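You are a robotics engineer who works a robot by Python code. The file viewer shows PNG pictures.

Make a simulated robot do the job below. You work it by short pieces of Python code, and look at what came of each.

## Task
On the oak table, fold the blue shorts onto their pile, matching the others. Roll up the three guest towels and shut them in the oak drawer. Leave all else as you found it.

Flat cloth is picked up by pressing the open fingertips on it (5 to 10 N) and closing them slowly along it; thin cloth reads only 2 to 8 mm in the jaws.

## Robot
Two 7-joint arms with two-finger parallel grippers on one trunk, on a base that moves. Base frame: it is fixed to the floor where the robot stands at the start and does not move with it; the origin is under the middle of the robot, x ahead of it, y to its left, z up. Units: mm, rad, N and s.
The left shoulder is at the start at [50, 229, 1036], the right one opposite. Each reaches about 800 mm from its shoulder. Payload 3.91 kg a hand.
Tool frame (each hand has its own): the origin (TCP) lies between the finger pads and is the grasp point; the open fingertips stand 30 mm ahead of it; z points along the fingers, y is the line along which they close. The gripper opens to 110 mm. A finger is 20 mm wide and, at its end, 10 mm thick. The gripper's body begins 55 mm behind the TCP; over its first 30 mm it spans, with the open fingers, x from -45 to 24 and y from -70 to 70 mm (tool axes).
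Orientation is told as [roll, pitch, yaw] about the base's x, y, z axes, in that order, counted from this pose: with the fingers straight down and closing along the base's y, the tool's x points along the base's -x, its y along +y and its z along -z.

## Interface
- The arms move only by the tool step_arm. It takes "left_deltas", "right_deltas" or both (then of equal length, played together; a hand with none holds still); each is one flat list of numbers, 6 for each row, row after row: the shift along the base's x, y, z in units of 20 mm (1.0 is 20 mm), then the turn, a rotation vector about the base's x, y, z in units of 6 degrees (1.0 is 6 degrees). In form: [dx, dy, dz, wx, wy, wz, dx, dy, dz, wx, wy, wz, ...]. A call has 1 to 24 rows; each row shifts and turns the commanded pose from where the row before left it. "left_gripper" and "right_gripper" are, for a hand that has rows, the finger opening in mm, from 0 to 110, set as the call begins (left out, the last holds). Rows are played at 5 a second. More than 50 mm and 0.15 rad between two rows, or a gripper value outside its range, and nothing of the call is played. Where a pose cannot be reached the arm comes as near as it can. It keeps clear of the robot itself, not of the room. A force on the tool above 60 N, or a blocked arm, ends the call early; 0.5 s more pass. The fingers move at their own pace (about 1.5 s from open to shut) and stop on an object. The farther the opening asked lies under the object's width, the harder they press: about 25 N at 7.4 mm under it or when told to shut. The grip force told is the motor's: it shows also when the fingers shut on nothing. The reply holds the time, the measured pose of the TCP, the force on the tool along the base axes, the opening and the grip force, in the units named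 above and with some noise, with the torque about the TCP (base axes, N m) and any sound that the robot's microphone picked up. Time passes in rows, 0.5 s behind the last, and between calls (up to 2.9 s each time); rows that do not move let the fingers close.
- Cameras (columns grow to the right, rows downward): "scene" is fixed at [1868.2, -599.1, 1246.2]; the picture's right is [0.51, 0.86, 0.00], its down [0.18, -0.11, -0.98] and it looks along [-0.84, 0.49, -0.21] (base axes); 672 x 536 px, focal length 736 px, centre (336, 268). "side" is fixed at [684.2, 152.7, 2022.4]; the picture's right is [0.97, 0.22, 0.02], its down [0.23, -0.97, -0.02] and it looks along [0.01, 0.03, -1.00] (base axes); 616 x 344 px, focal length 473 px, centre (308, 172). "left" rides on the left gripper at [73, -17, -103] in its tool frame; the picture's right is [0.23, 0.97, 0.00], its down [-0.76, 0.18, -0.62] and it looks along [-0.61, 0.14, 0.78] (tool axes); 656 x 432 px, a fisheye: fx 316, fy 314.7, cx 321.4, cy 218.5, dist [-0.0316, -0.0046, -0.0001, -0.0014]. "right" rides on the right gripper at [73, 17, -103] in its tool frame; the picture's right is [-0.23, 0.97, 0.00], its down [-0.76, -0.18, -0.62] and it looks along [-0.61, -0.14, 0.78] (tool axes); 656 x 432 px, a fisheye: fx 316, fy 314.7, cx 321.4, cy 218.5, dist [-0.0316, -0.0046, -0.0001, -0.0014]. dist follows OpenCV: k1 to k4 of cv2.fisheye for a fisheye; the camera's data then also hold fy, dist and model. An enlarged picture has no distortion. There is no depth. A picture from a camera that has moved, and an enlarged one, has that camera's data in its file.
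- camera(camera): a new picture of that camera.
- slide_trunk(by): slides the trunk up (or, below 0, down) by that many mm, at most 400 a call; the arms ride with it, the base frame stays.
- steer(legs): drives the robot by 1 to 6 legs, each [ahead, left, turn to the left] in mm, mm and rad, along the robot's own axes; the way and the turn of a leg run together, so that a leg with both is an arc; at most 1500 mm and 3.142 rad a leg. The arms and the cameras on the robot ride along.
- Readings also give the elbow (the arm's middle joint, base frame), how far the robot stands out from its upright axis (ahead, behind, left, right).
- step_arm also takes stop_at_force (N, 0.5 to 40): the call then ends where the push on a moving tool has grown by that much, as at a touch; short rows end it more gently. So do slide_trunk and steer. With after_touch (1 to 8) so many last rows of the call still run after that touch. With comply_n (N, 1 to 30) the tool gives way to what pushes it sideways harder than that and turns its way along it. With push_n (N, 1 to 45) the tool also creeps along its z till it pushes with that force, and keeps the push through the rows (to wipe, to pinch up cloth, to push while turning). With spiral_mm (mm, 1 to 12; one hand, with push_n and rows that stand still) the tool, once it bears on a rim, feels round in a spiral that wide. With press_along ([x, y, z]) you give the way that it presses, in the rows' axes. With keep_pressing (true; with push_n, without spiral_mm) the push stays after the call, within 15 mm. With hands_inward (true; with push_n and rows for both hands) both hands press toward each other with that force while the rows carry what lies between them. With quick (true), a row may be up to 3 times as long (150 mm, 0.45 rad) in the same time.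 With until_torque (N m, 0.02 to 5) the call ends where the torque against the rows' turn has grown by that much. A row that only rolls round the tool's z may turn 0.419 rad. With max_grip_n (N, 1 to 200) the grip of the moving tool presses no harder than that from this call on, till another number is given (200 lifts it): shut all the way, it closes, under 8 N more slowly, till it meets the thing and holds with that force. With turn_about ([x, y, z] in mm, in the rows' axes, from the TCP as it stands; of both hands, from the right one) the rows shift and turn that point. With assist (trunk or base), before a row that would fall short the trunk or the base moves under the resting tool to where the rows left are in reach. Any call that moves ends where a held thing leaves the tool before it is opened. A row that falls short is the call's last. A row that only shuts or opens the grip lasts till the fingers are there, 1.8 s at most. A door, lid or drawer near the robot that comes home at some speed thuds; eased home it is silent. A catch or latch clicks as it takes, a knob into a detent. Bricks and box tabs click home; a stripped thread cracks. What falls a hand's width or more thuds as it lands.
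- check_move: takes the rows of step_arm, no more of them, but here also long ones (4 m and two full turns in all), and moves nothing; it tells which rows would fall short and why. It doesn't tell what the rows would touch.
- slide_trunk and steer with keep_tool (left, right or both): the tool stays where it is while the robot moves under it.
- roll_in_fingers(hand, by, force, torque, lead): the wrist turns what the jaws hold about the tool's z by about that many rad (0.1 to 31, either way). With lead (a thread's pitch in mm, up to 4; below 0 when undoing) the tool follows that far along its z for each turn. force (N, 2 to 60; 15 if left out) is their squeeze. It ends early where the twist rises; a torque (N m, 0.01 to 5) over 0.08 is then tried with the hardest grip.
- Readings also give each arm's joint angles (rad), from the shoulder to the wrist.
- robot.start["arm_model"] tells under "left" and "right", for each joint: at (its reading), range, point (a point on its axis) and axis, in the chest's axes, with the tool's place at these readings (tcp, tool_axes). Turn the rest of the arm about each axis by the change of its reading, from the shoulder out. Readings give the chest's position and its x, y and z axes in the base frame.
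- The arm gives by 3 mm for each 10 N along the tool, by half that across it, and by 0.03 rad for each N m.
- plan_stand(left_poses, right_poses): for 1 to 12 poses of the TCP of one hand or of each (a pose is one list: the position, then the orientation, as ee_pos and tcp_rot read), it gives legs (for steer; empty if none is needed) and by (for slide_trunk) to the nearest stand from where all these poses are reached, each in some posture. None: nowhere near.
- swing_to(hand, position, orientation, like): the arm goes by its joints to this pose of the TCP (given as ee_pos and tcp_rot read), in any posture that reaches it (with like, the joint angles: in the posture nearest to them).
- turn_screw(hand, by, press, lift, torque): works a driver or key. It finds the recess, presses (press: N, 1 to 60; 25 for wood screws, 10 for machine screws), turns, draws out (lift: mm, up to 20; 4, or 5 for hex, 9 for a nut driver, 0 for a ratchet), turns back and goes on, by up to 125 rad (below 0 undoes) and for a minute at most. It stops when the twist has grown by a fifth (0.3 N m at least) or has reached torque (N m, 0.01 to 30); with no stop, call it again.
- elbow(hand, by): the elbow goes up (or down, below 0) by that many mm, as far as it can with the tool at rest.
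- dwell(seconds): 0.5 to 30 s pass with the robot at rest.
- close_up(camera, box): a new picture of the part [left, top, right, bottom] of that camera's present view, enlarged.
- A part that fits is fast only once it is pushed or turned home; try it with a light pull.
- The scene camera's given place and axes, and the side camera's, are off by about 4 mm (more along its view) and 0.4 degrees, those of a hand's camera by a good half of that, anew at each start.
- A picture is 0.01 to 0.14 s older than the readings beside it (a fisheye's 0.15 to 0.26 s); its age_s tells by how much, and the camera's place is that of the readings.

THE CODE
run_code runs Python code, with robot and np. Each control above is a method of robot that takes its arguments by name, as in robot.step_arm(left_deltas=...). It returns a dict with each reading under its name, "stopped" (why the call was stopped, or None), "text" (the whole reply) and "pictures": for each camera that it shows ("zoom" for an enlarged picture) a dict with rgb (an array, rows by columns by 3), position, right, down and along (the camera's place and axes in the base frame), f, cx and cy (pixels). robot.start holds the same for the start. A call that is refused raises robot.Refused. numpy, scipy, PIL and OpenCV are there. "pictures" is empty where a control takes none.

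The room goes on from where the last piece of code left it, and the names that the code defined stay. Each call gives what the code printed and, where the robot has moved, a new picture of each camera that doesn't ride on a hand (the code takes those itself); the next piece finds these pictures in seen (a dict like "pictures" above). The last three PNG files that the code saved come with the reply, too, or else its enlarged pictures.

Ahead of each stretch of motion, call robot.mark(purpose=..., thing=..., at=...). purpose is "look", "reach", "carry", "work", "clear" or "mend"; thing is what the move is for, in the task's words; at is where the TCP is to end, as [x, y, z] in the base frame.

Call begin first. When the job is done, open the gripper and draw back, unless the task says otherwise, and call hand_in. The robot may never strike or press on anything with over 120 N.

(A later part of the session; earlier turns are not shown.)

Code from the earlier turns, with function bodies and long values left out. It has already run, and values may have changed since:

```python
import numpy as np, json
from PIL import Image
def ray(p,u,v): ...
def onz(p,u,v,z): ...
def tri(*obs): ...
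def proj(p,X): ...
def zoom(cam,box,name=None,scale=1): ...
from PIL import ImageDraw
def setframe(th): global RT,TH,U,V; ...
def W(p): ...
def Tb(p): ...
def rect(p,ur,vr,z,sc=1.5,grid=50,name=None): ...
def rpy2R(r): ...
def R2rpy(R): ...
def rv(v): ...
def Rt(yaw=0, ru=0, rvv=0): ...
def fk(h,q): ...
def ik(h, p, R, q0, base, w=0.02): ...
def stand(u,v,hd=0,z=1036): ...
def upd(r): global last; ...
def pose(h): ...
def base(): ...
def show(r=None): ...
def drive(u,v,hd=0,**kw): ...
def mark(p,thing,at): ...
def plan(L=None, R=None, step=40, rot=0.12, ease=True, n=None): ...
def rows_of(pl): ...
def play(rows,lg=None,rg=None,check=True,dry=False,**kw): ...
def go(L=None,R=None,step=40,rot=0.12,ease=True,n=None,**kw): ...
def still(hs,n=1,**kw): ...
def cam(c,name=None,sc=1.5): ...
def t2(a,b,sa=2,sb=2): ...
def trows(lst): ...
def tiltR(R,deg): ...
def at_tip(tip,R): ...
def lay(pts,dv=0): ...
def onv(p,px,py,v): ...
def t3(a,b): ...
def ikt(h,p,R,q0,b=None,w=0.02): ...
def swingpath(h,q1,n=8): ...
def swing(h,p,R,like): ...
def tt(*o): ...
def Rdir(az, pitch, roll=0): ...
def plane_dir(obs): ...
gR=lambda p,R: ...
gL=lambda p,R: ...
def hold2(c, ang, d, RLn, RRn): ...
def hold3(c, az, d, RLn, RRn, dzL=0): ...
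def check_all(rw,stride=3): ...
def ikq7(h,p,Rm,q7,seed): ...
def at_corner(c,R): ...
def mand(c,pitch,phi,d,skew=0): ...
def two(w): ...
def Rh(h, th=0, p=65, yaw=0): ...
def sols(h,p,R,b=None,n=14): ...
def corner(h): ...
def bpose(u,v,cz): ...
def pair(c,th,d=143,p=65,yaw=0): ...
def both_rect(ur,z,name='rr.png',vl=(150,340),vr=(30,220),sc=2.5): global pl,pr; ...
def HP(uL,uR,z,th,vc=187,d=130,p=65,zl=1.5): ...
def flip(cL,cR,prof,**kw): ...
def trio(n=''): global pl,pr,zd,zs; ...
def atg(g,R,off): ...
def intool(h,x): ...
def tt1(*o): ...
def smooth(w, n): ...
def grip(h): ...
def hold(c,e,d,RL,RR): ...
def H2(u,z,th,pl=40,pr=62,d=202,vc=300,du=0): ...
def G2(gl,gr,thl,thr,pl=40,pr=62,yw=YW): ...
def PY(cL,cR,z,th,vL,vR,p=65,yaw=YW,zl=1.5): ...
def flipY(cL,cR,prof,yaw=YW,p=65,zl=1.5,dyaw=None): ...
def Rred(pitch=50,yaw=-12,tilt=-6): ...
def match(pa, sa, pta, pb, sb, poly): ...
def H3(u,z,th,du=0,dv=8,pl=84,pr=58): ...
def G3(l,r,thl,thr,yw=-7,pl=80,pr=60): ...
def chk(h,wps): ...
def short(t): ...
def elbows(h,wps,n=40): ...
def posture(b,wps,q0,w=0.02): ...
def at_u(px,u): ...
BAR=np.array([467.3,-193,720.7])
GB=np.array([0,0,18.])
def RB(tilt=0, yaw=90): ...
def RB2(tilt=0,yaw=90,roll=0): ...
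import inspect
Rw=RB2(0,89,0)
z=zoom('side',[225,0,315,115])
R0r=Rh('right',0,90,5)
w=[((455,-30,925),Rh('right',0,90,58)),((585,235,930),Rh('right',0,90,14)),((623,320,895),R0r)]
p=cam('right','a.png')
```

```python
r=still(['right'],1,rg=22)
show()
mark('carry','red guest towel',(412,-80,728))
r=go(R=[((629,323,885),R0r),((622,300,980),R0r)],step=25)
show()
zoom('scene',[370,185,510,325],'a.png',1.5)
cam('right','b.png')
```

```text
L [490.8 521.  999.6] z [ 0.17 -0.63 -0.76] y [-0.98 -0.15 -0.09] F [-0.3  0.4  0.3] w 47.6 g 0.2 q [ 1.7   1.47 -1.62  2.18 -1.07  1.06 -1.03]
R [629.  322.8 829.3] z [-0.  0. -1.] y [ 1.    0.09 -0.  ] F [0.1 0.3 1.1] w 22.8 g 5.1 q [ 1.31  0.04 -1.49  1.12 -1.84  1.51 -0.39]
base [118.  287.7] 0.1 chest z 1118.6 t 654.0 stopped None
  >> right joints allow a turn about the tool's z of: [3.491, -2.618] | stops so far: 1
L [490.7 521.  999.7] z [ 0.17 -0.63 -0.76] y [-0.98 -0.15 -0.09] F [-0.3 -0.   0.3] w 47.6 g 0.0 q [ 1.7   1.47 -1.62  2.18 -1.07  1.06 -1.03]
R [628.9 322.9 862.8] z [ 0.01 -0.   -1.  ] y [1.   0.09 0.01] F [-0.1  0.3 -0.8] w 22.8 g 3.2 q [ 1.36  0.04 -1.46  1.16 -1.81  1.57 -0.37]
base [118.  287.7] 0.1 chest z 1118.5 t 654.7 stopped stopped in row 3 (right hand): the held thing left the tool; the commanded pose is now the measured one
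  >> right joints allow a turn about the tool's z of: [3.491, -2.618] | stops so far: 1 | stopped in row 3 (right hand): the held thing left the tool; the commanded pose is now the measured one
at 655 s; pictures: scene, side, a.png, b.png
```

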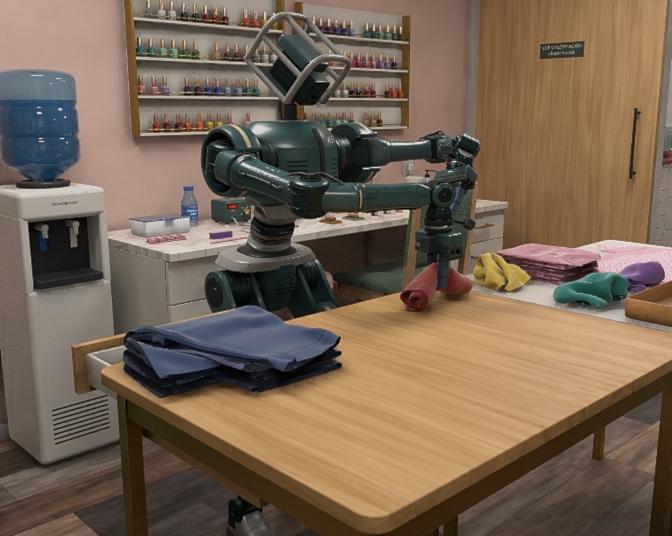

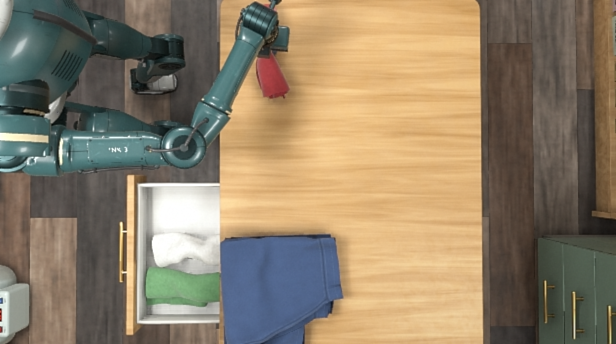

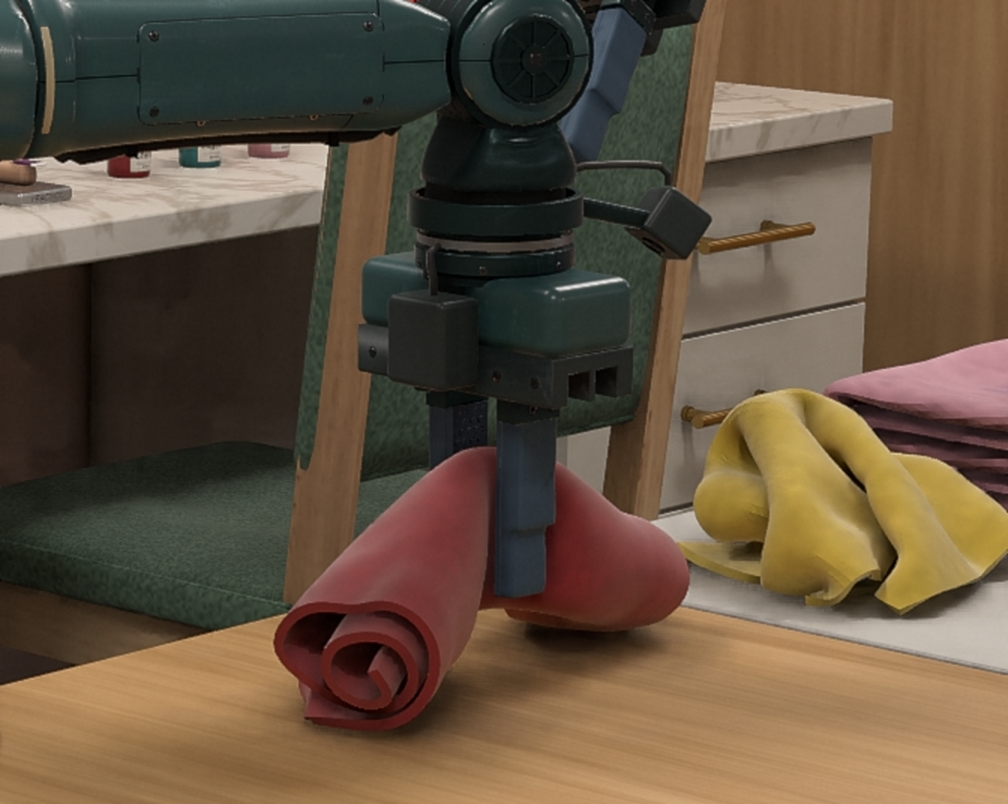

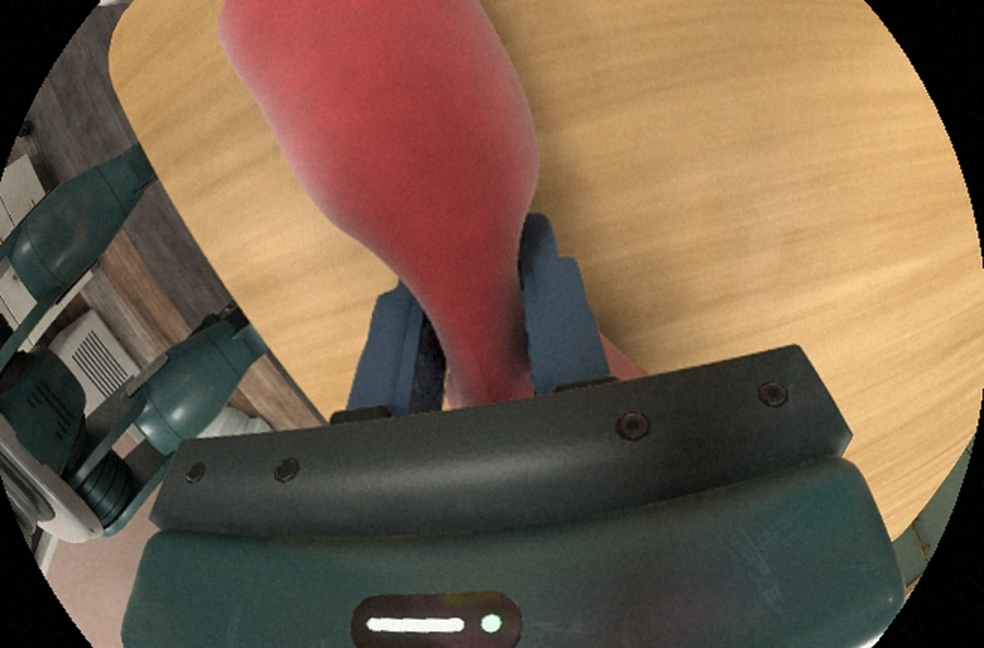

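```python
w=[((625,305,935),RB2(0,6,0)),((595,215,975),RB2(0,16,0)),((480,5,978),RB2(4,56,0)),((398,-68,955),RB2(9,82,0)),((380,-86,890),RB2(10,90,0))]
w2=[((391,-87,850),RB2(10,90,0)),((401,-87,829),RB2(9,90,0)),((412,-87,809),RB2(8,90,0)),((421,-85,789),RB2(6,90,0)),((421,-78,766),RB2(3,90,0)),((412,-80,728),RB2(0,90,0))]
print(short(chk('right',w+w2)))
rows=smooth(dict(R=w),24)
print(np.linalg.norm(rows['right'][:,:3],axis=1).max()*20,np.linalg.norm(rows['right'][:,3:],axis=1).max()*np.radians(6))
play(rows,dry=True)
```

```text
OK
52.14170587926393 0.1509428806579053
24 rows: every row is in reach
at 655 s; pictures: scene, side
```

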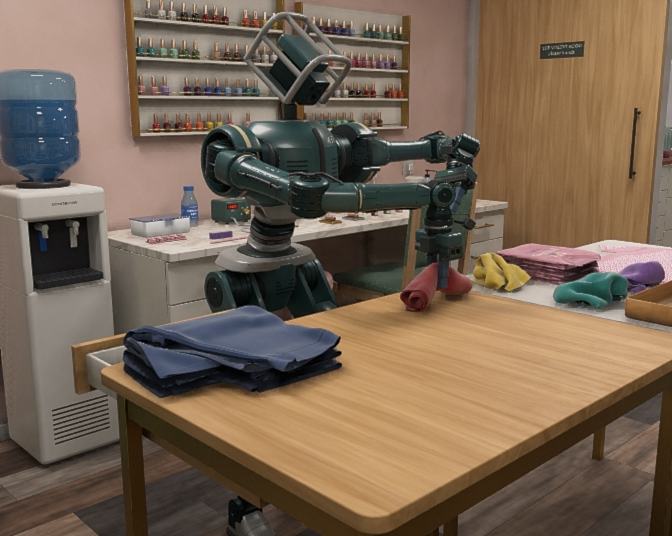

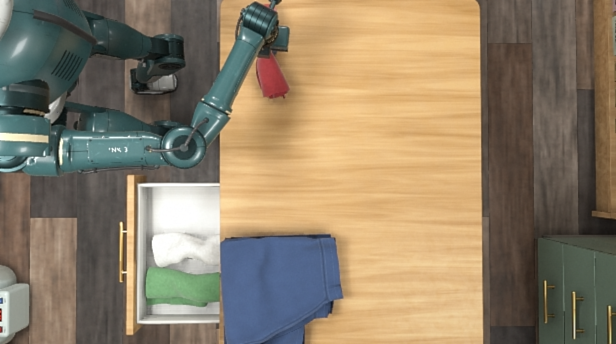

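```python
rows=rows_of(plan(None,w,32,0.11,True,24))
print(np.linalg.norm(rows['right'][:,:3],axis=1).round(2)*20)
r=play(rows,rg=19)
show()
z=zoom('side',[110,165,240,340])
rect(z,(200,560),(-250,20),825,sc=3,name='a.png')
zoom('scene',[150,240,280,345],'b.png',1.5)
cam('right','c.png')
```

```text
[13.8 27.4 27.4 27.  27.4 27.4 27.4 27.4 27.4 27.4 27.4 27.4 27.4 27.4 27.4 26.8 24.8 25.6 24.6 21.6 19.8 27.2 27.4  9.6]
L [490.8 521.  999.6] z [ 0.17 -0.63 -0.76] y [-0.98 -0.15 -0.09] F [-0.5  0.2  0.4] w 47.6 g 0.0 q [ 1.7   1.47 -1.62  2.18 -1.07  1.06 -1.03]
R [380.3 -86.  890.2] z [-0.17 -0.01 -0.98] y [-0.    1.   -0.01] F [1.2 0.8 0.3] w 20.5 g 3.6 q [ 1.2   1.64 -1.38  2.3  -1.56  1.57 -2.3 ]
base [118.  287.7] 0.1 chest z 1118.2 t 660.2 stopped None
  >> right joints allow a turn about the tool's z of: [5.236, -0.698] | stops so far: 1
at 661 s; pictures: scene, side, a.png, b.png, c.png
```

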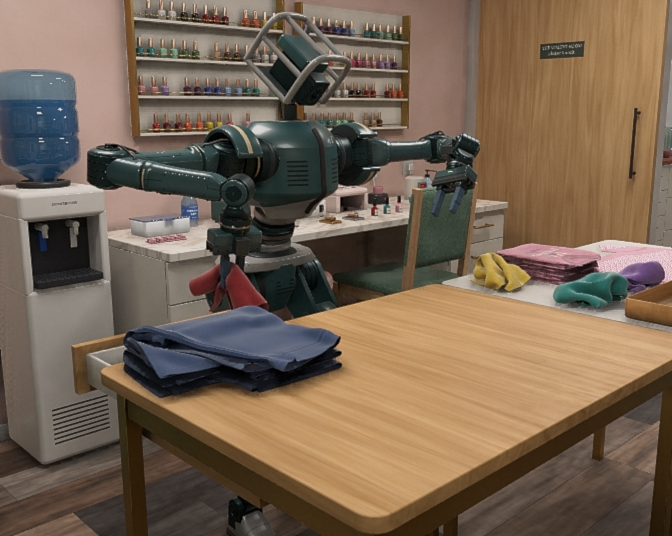

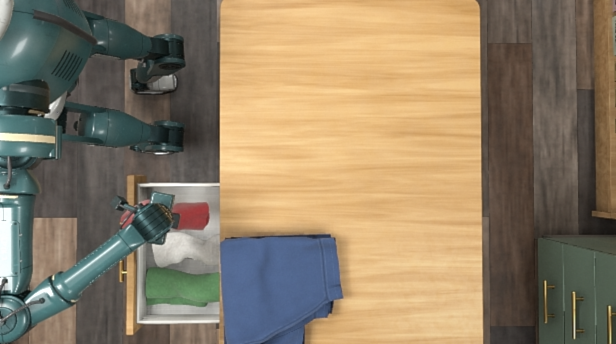

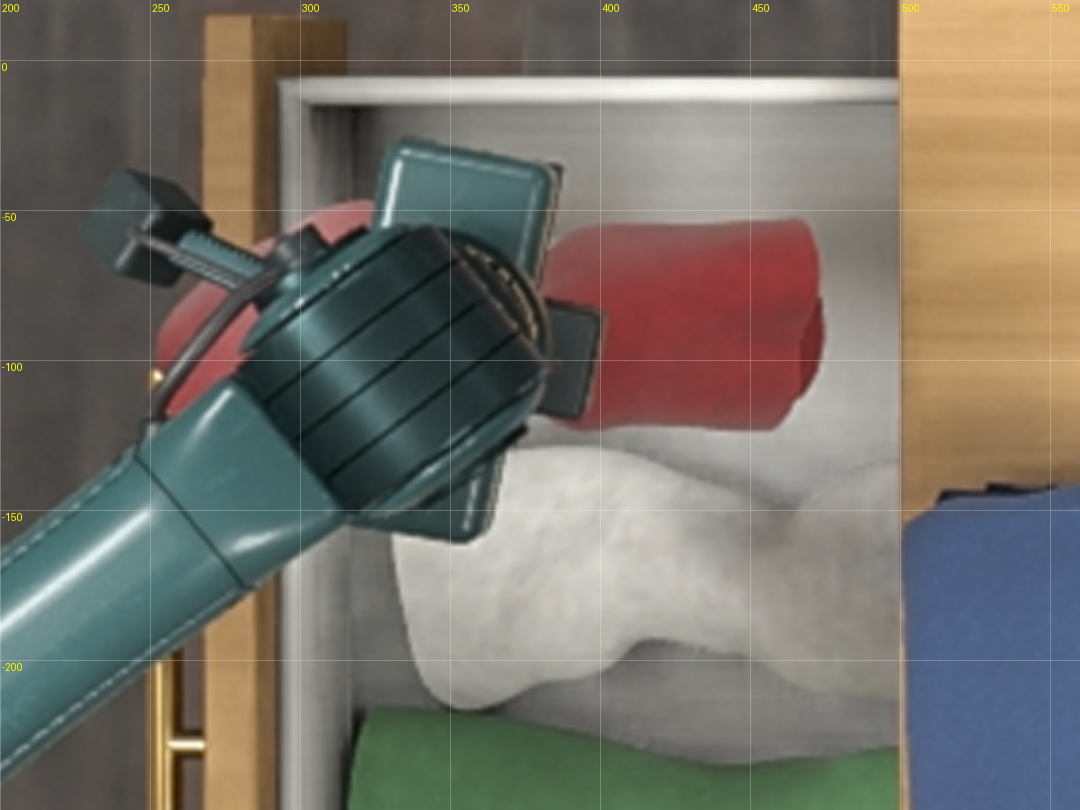

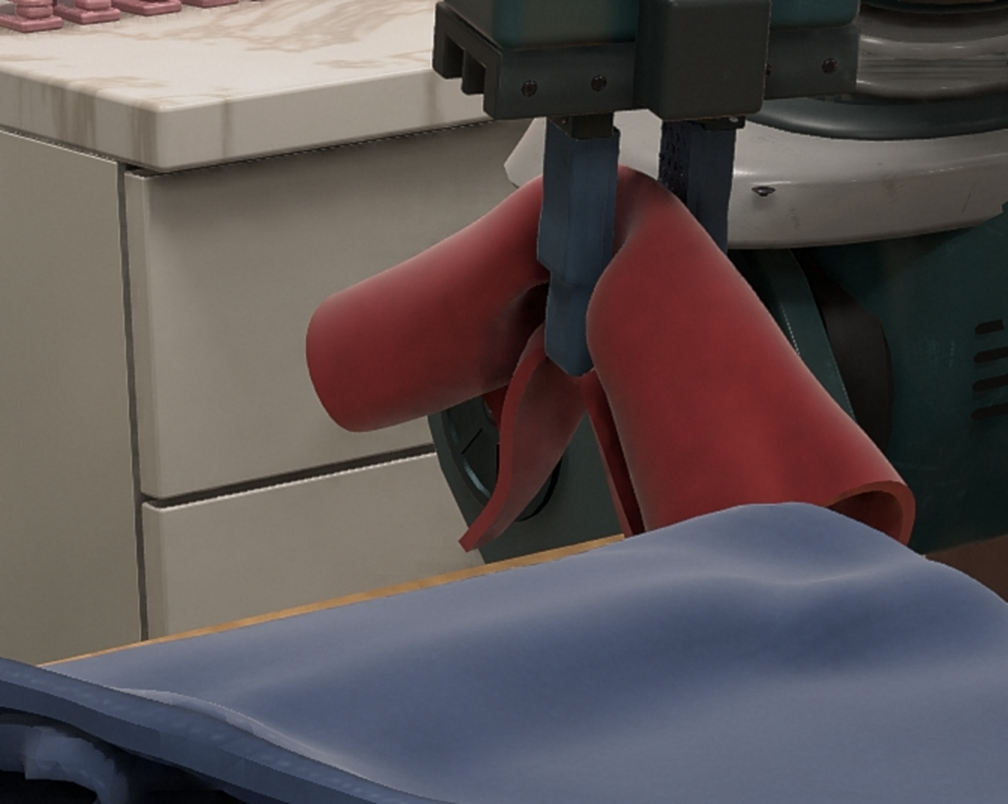

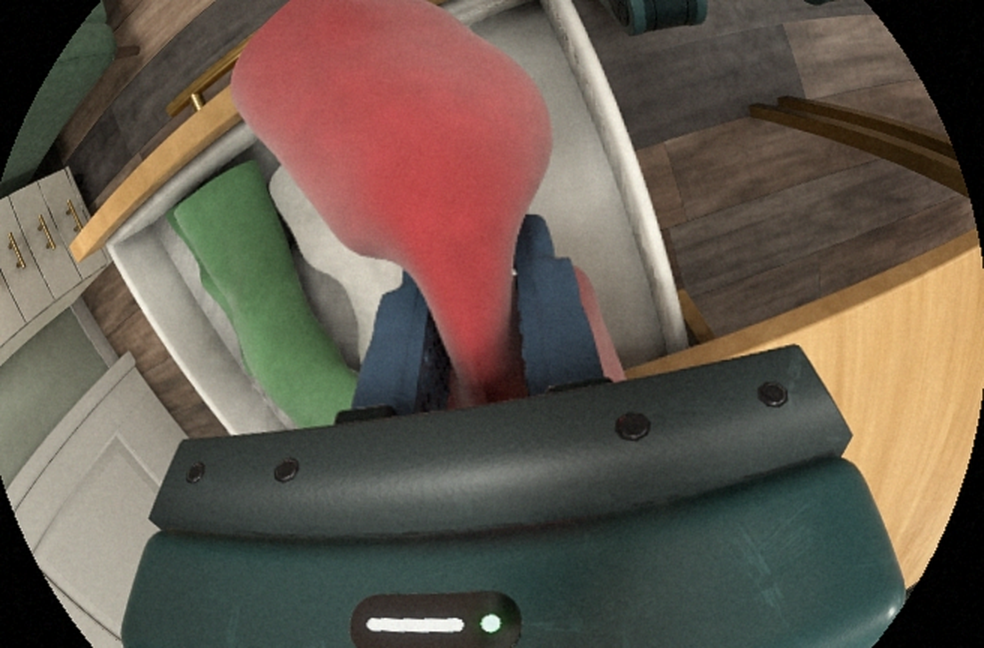

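```python
w=[((390,-86,850),RB2(10,90,0)),((397,-86,818),RB2(10,90,0)),((411,-86,802),RB2(9,90,0)),((426,-85,786),RB2(7,90,0)),((426,-79,762),RB2(4,90,0))]
print(short(chk('right',w)))
r=go(R=w,step=14)
show()
z=zoom('side',[135,175,225,270],'a.png',1.5)
cam('right','c.png')
```

```text
OK
L [490.9 521.  999.6] z [ 0.17 -0.63 -0.76] y [-0.98 -0.15 -0.09] F [-0.6 -0.2  0.1] w 47.6 g 0.0 q [ 1.7   1.47 -1.62  2.18 -1.07  1.06 -1.03]
R [426.2 -79.2 761.5] z [-0.07  0.01 -1.  ] y [-0.    1.    0.01] F [0.9 0.9 0.4] w 20.5 g 4.2 q [ 0.98  1.42 -1.52  2.06 -1.86  1.2  -2.26]
base [118.  287.7] 0.1 chest z 1118.2 t 663.7 stopped None
  >> right joints allow a turn about the tool's z of: [5.236, -0.698] | stops so far: 1
at 664 s; pictures: scene, side, a.png, c.png
```

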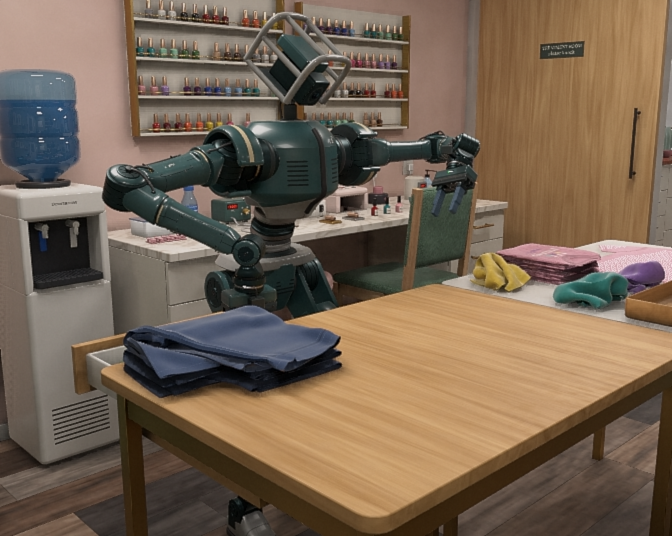

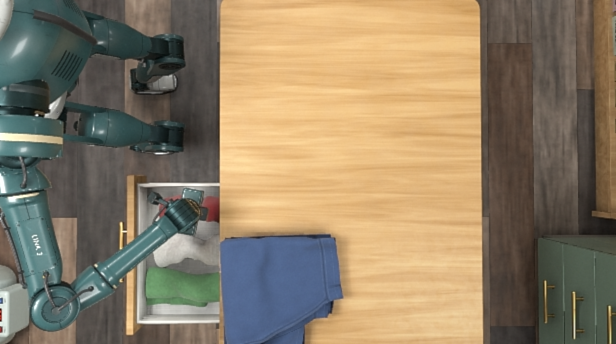

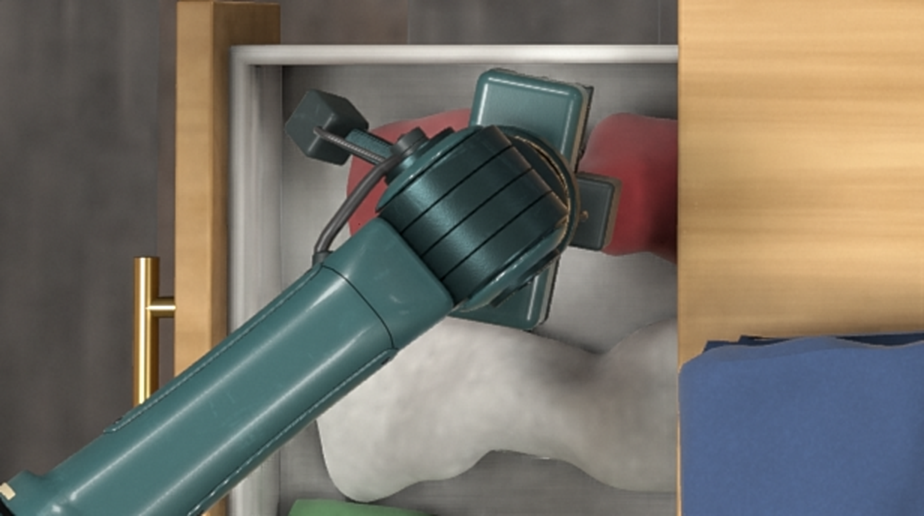

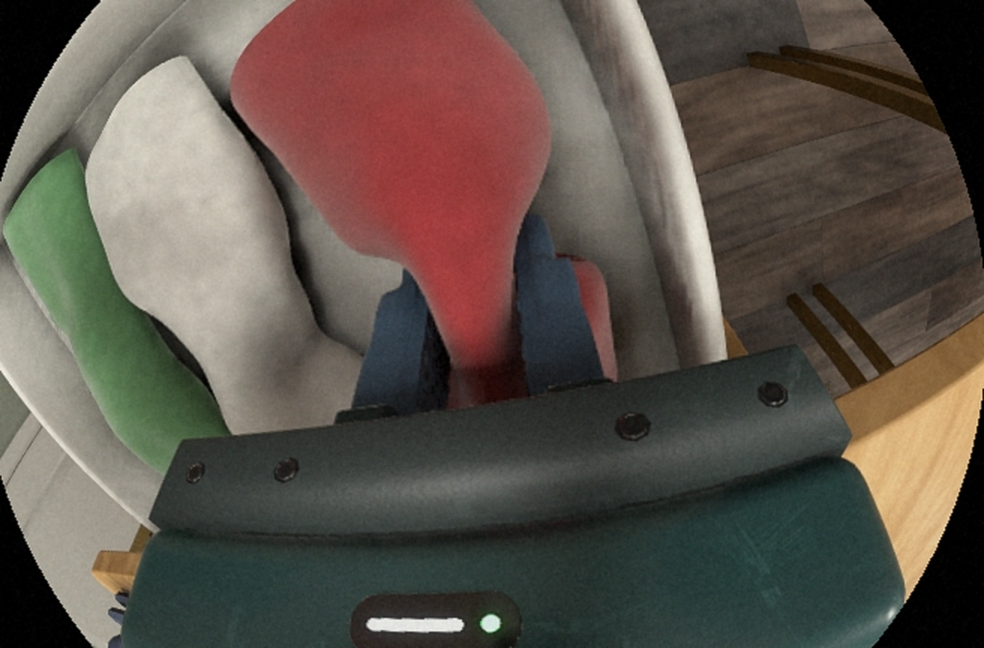

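```python
Rr=RB2(0,90,0)
w=[((412,-79,748),RB2(6,90,0)),((401,-80,734),RB2(5,90,0)),((402,-82,727),RB2(2,90,0)),((412,-85,725),Rr)]
print(short(chk('right',w)))
r=go(R=w,step=8)
show()
z=zoom('side',[135,175,225,270],'a.png',1.5)
cam('right','c.png')
```

```text
OK
L [490.5 521.2 999.6] z [ 0.17 -0.63 -0.76] y [-0.98 -0.15 -0.09] F [-0.7  0.2  0.2] w 47.6 g 0.1 q [ 1.7   1.47 -1.62  2.18 -1.07  1.06 -1.03]
R [411.1 -83.8 726.6] z [ 0.  0. -1.] y [0. 1. 0.] F [-0.6  1.3  5. ] w 20.7 g 3.8 q [ 0.88  1.44 -1.57  2.07 -2.02  1.02 -2.2 ]
base [118.  287.7] 0.1 chest z 1118.3 t 665.9 stopped None
  >> right joints allow a turn about the tool's z of: [5.236, -0.698] | stops so far: 1
at 666 s; pictures: scene, side, a.png, c.png
```

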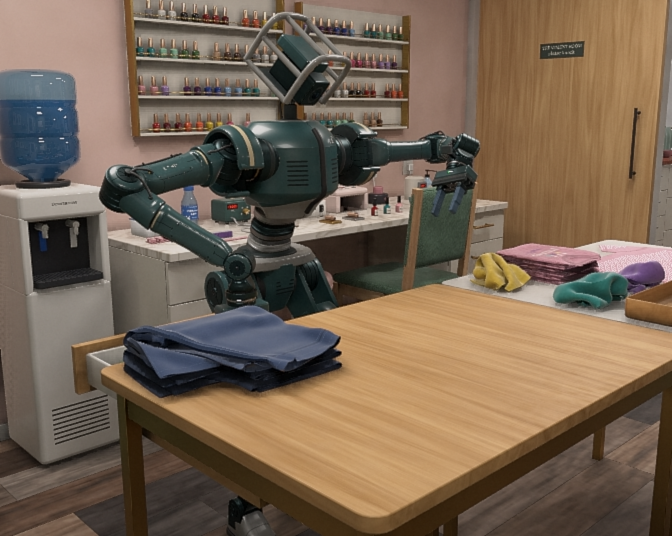

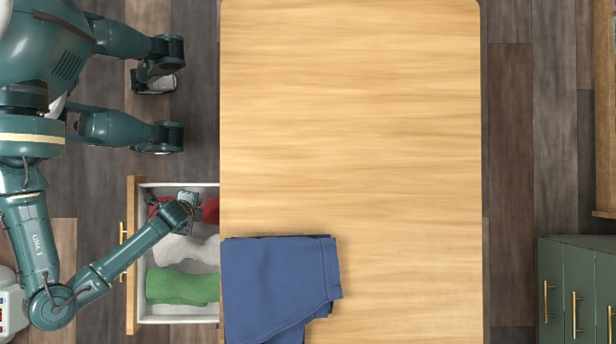

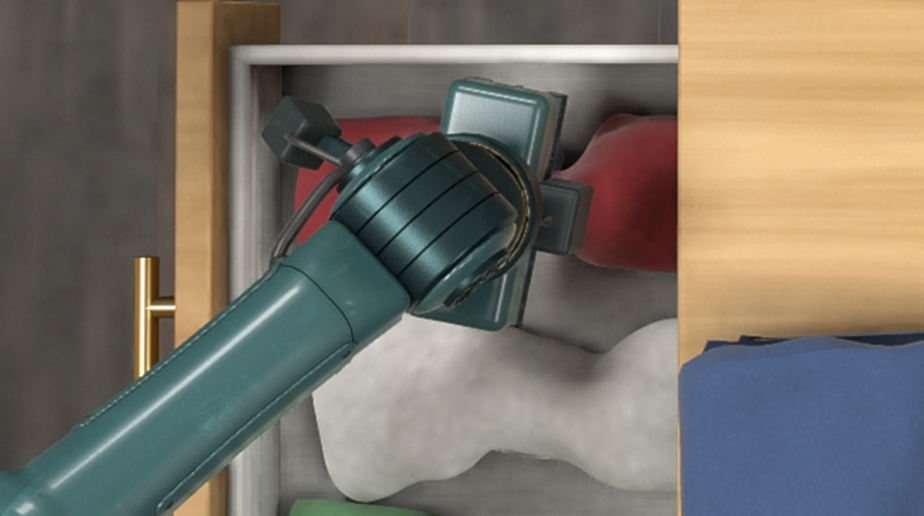

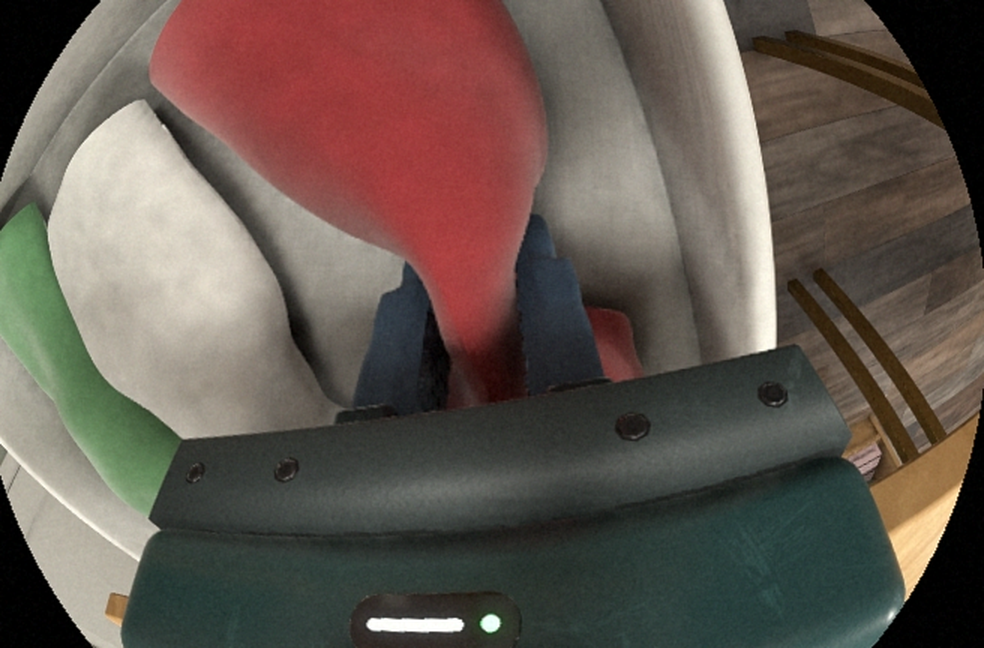

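```python
r=go(R=[((406,-84,731),Rr),((399,-84,728),Rr)],step=6,ease=False)
mark('clear','red guest towel',(385,-100,850))
r=go(R=[((400,-84,729),Rr)],n=3,ease=False,rg=80)
r=go(R=[((399,-85,785),RB2(3,90,0)),((385,-100,850),RB2(4,84,0))],step=40)
show()
p=cam('right','a.png')
rect(p,(240,600),(-260,20),705,sc=3,name='b.png')
zoom('right',[180,0,440,260],'c.png',1.5)
```

```text
L [490.9 521.  999.6] z [ 0.17 -0.63 -0.76] y [-0.98 -0.15 -0.09] F [-0.6  0.5  0.4] w 47.6 g 0.1 q [ 1.7   1.47 -1.62  2.18 -1.07  1.06 -1.03]
R [384.8 -99.3 849.9] z [-0.07 -0.01 -1.  ] y [ 0.1   0.99 -0.01] F [1.2 0.6 0.4] w 80.3 g 0.0 q [ 1.02  1.69 -1.37  2.29 -1.71  1.34 -2.23]
base [118.  287.7] 0.1 chest z 1118.2 t 669.3 stopped None
  >> right joints allow a turn about the tool's z of: [5.236, -0.698] | stops so far: 1
at 669 s; pictures: scene, side, a.png, b.png, c.png
```

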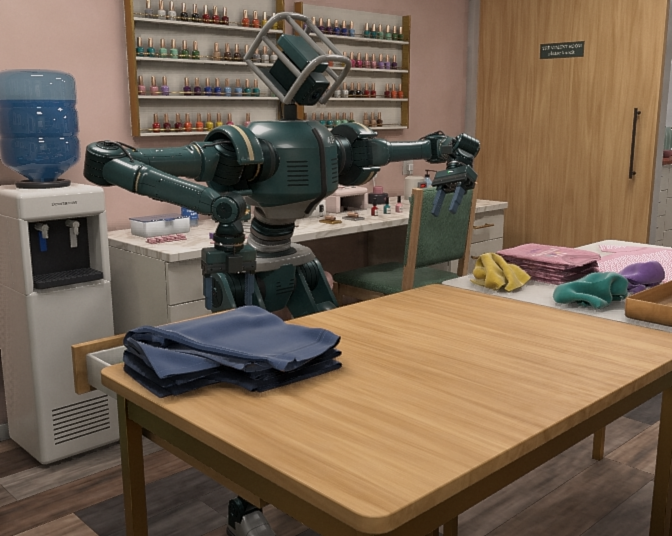

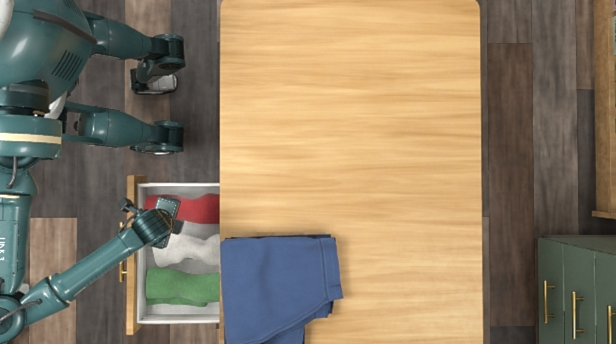

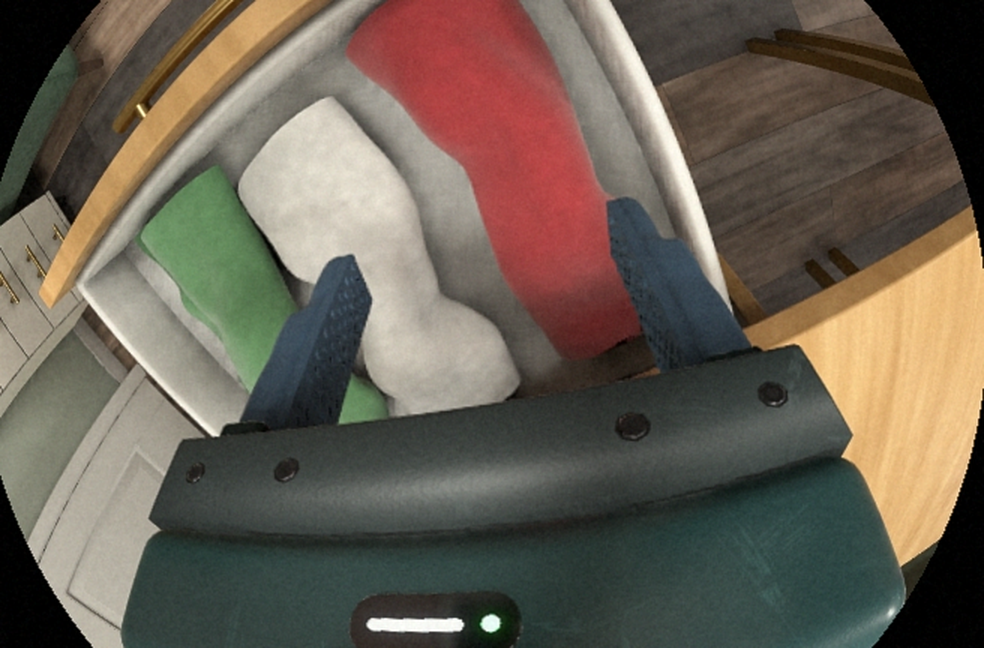

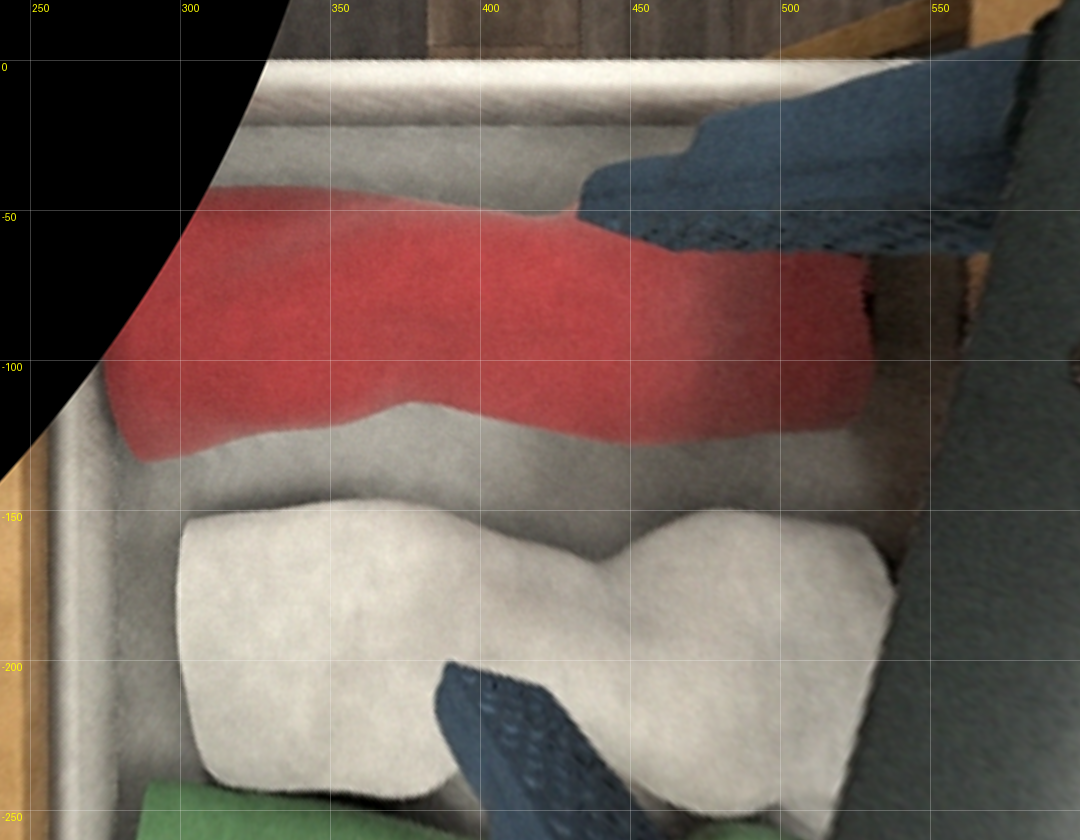

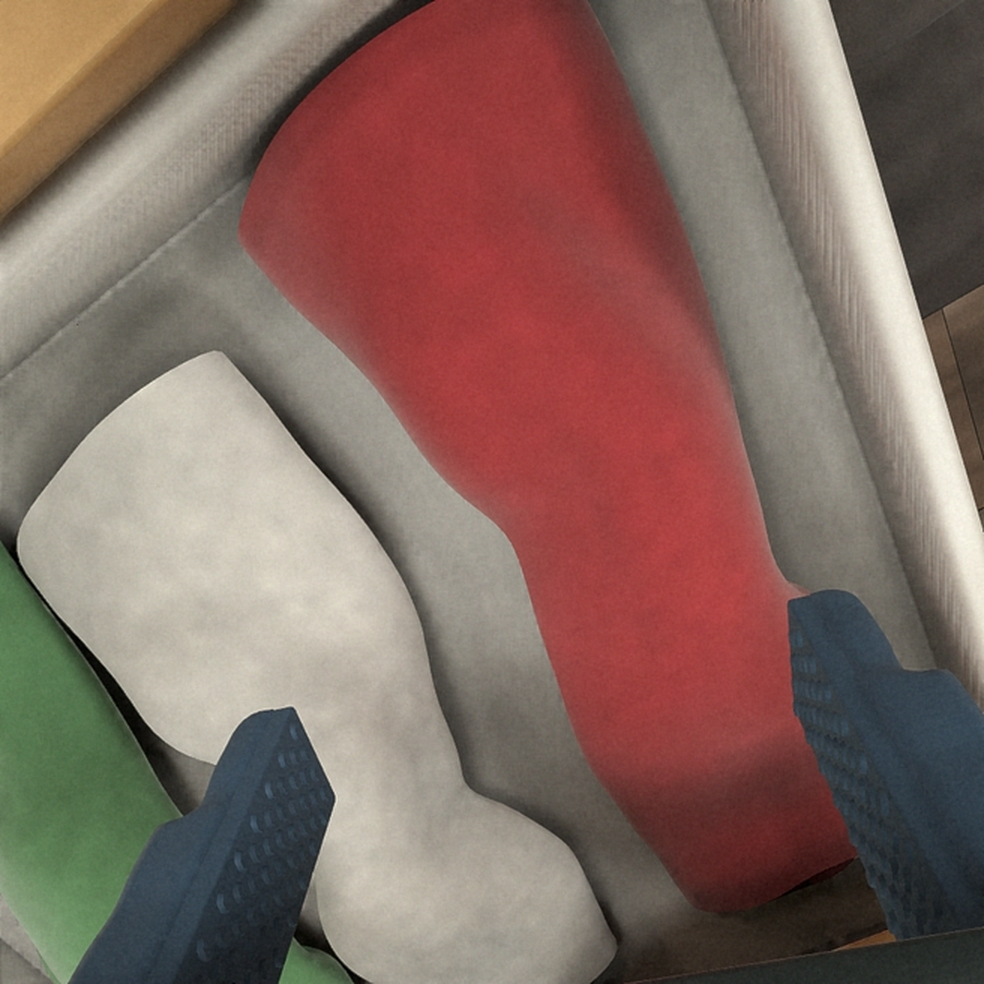

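```python
z=zoom('side',[135,175,225,270],'a.png',1.5)
z=zoom('side',[110,165,240,340],'b.png',1.5)
print(BAR,GB)
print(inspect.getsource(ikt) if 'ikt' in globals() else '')
```

```text
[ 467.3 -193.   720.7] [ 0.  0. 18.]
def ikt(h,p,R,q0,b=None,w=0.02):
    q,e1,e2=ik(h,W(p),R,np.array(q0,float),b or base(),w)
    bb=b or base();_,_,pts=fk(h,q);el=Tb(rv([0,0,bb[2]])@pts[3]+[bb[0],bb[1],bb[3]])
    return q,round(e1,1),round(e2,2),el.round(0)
at 669 s; pictures: a.png, b.png
```

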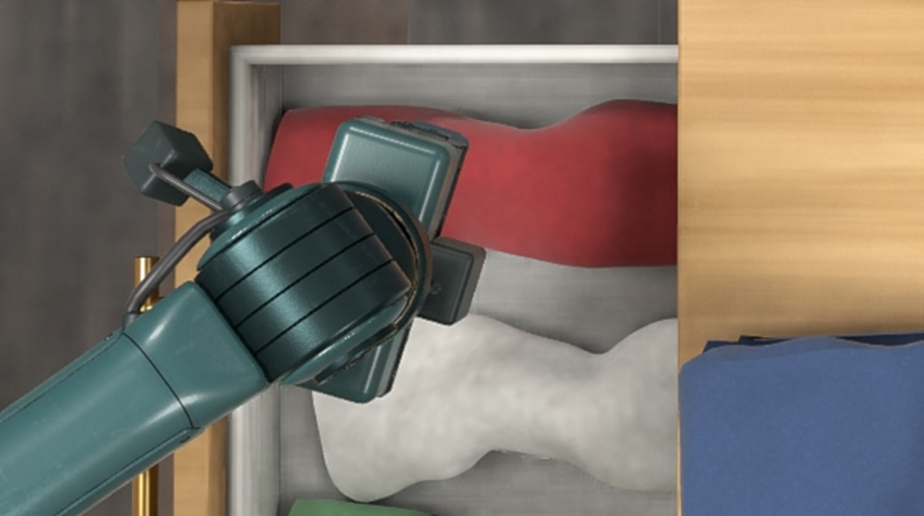

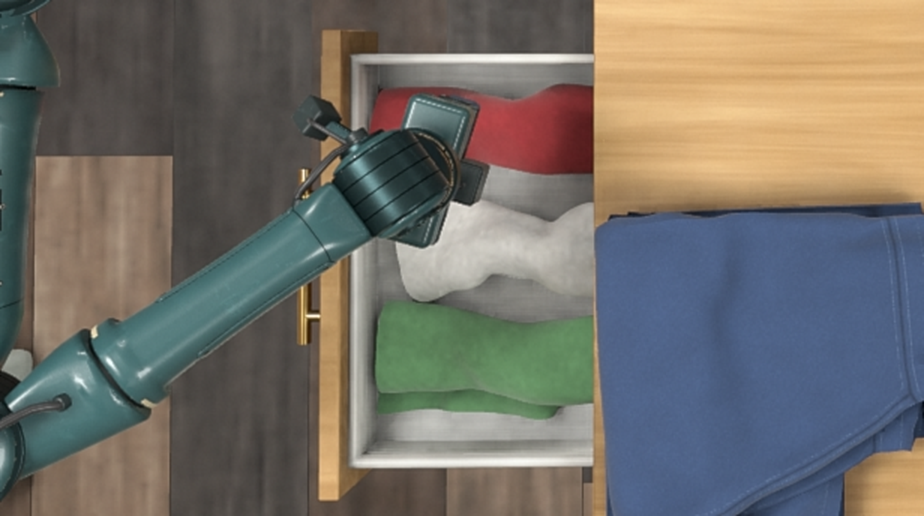

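```python
bar0=np.array([217,-193,724.8])
Rb=Rh('right',-23,70)
pg,_=atg(bar0,Rb,GB); zt=(RT.T@Rb)[:,2]
pre=pg-55*zt
print(pg,pre,zt)
w=[((320,-165,862),Rh('right',-10,82,55)),((225,-212,838),Rh('right',-20,73,14)),(pre,Rb)]
def barpose(u):
    th=np.interp(u,[217,307,417,467],[-23,-28,-40,-45]);zz=np.interp(u,[217,467],[724.8,720.7])
    return atg((u,-193,zz),Rh('right',th,70),GB)
w3=[barpose(u) for u in (217,260,307,360,417,445,472)]
print(short(chk('right',w+w3)))
rows=rows_of(plan(None,w,40,0.13))
play(rows,dry=True)
```

```text
[ 210.39 -199.16  740.37] [ 190.2  -217.97  787.94] [ 0.37  0.34 -0.86]
OK
13 rows: every row is in reach
at 669 s; pictures: scene, side
```

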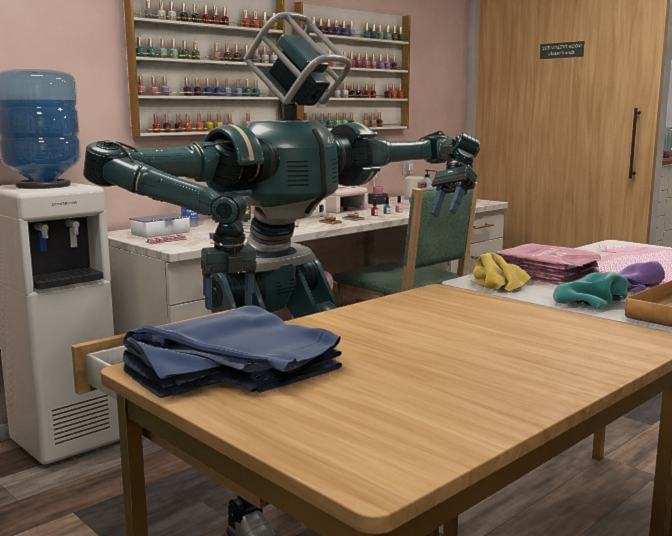

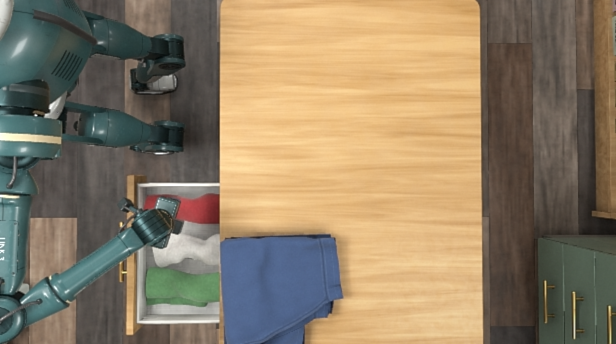

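```python
mark('reach','oak drawer',pg)
r=play(rows,rg=24)
show()
p=cam('right')
im=Image.fromarray(p['rgb']).resize((984,648),Image.LANCZOS);d=ImageDraw.Draw(im)
for v in range(-260,-120,20):
    x,y=proj(p,W(np.array([[217,v,724.8]])))[0]*1.5;d.ellipse([x-2,y-2,x+2,y+2],fill=(255,0,0))
im.save('a.png')
z=zoom('side',[110,165,240,340],'b.png',1.5)
```

```text
L [ 491.   521.1 1000.1] z [ 0.17 -0.63 -0.76] y [-0.98 -0.15 -0.09] F [-0.2 -0.6  0.3] w 47.6 g 0.0 q [ 1.7   1.47 -1.62  2.18 -1.07  1.06 -1.03]
R [ 191. -218.  788.] z [ 0.37  0.34 -0.86] y [ 0.92 -0.    0.39] F [ 1.2 -0.3  0.1] w 24.2 g 0.1 q [ 1.36  2.46 -2.17  1.92 -0.93  0.82 -2.51]
base [118.  287.7] 0.1 chest z 1118.2 t 672.4 stopped None
  >> right joints allow a turn about the tool's z of: [6.283, -0.524] | stops so far: 1
at 672 s; pictures: scene, side, a.png, b.png
```

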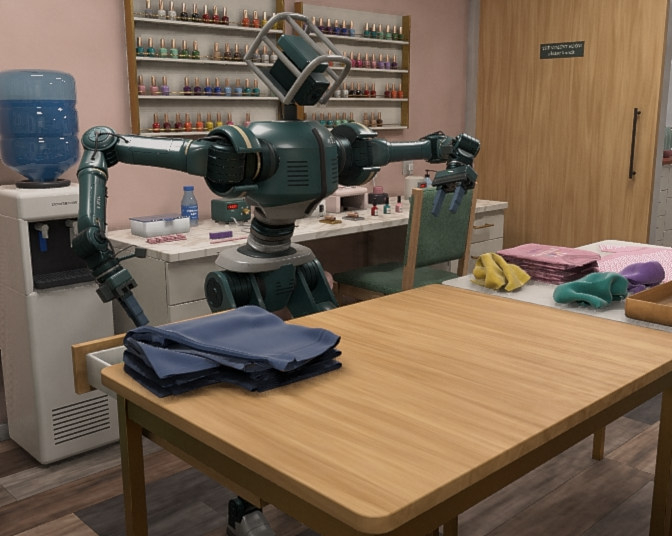

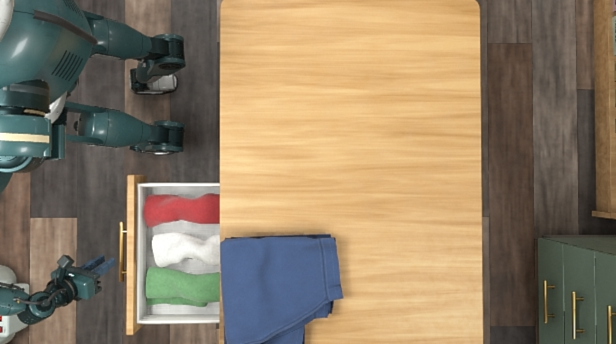

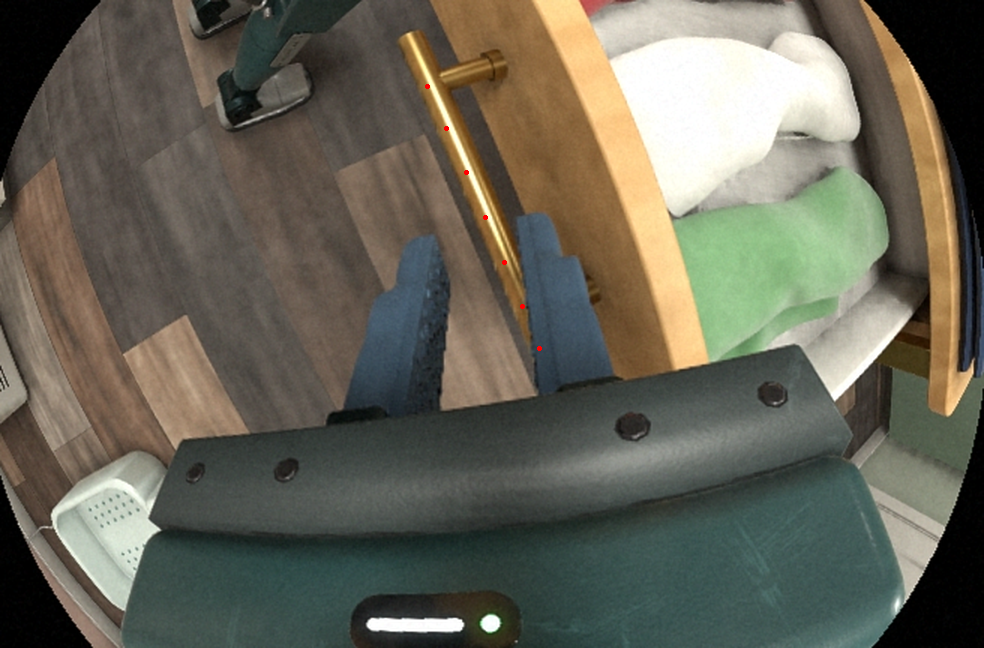

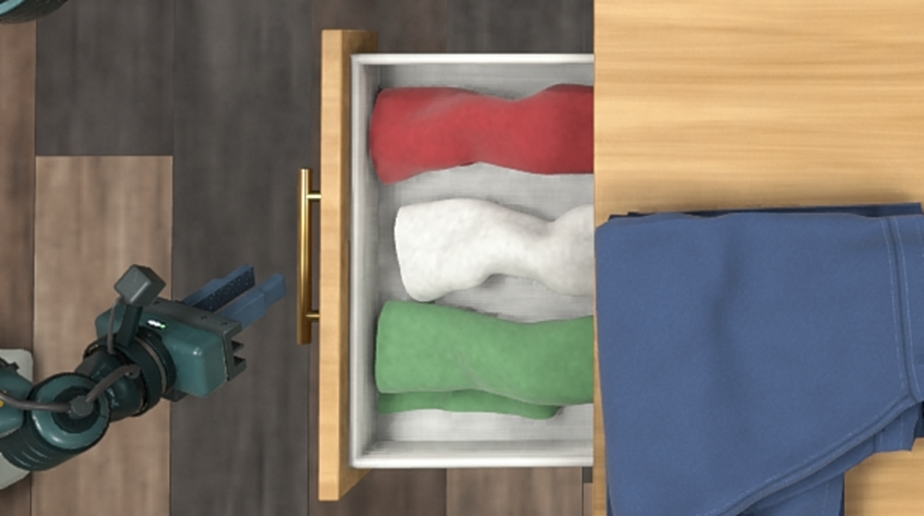

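```python
zoom('right',[380,0,656,290],'a.png',1.5)
z=zoom('side',[135,175,225,330],'b.png',2.2)
```

```text
at 672 s; pictures: a.png, b.png
```

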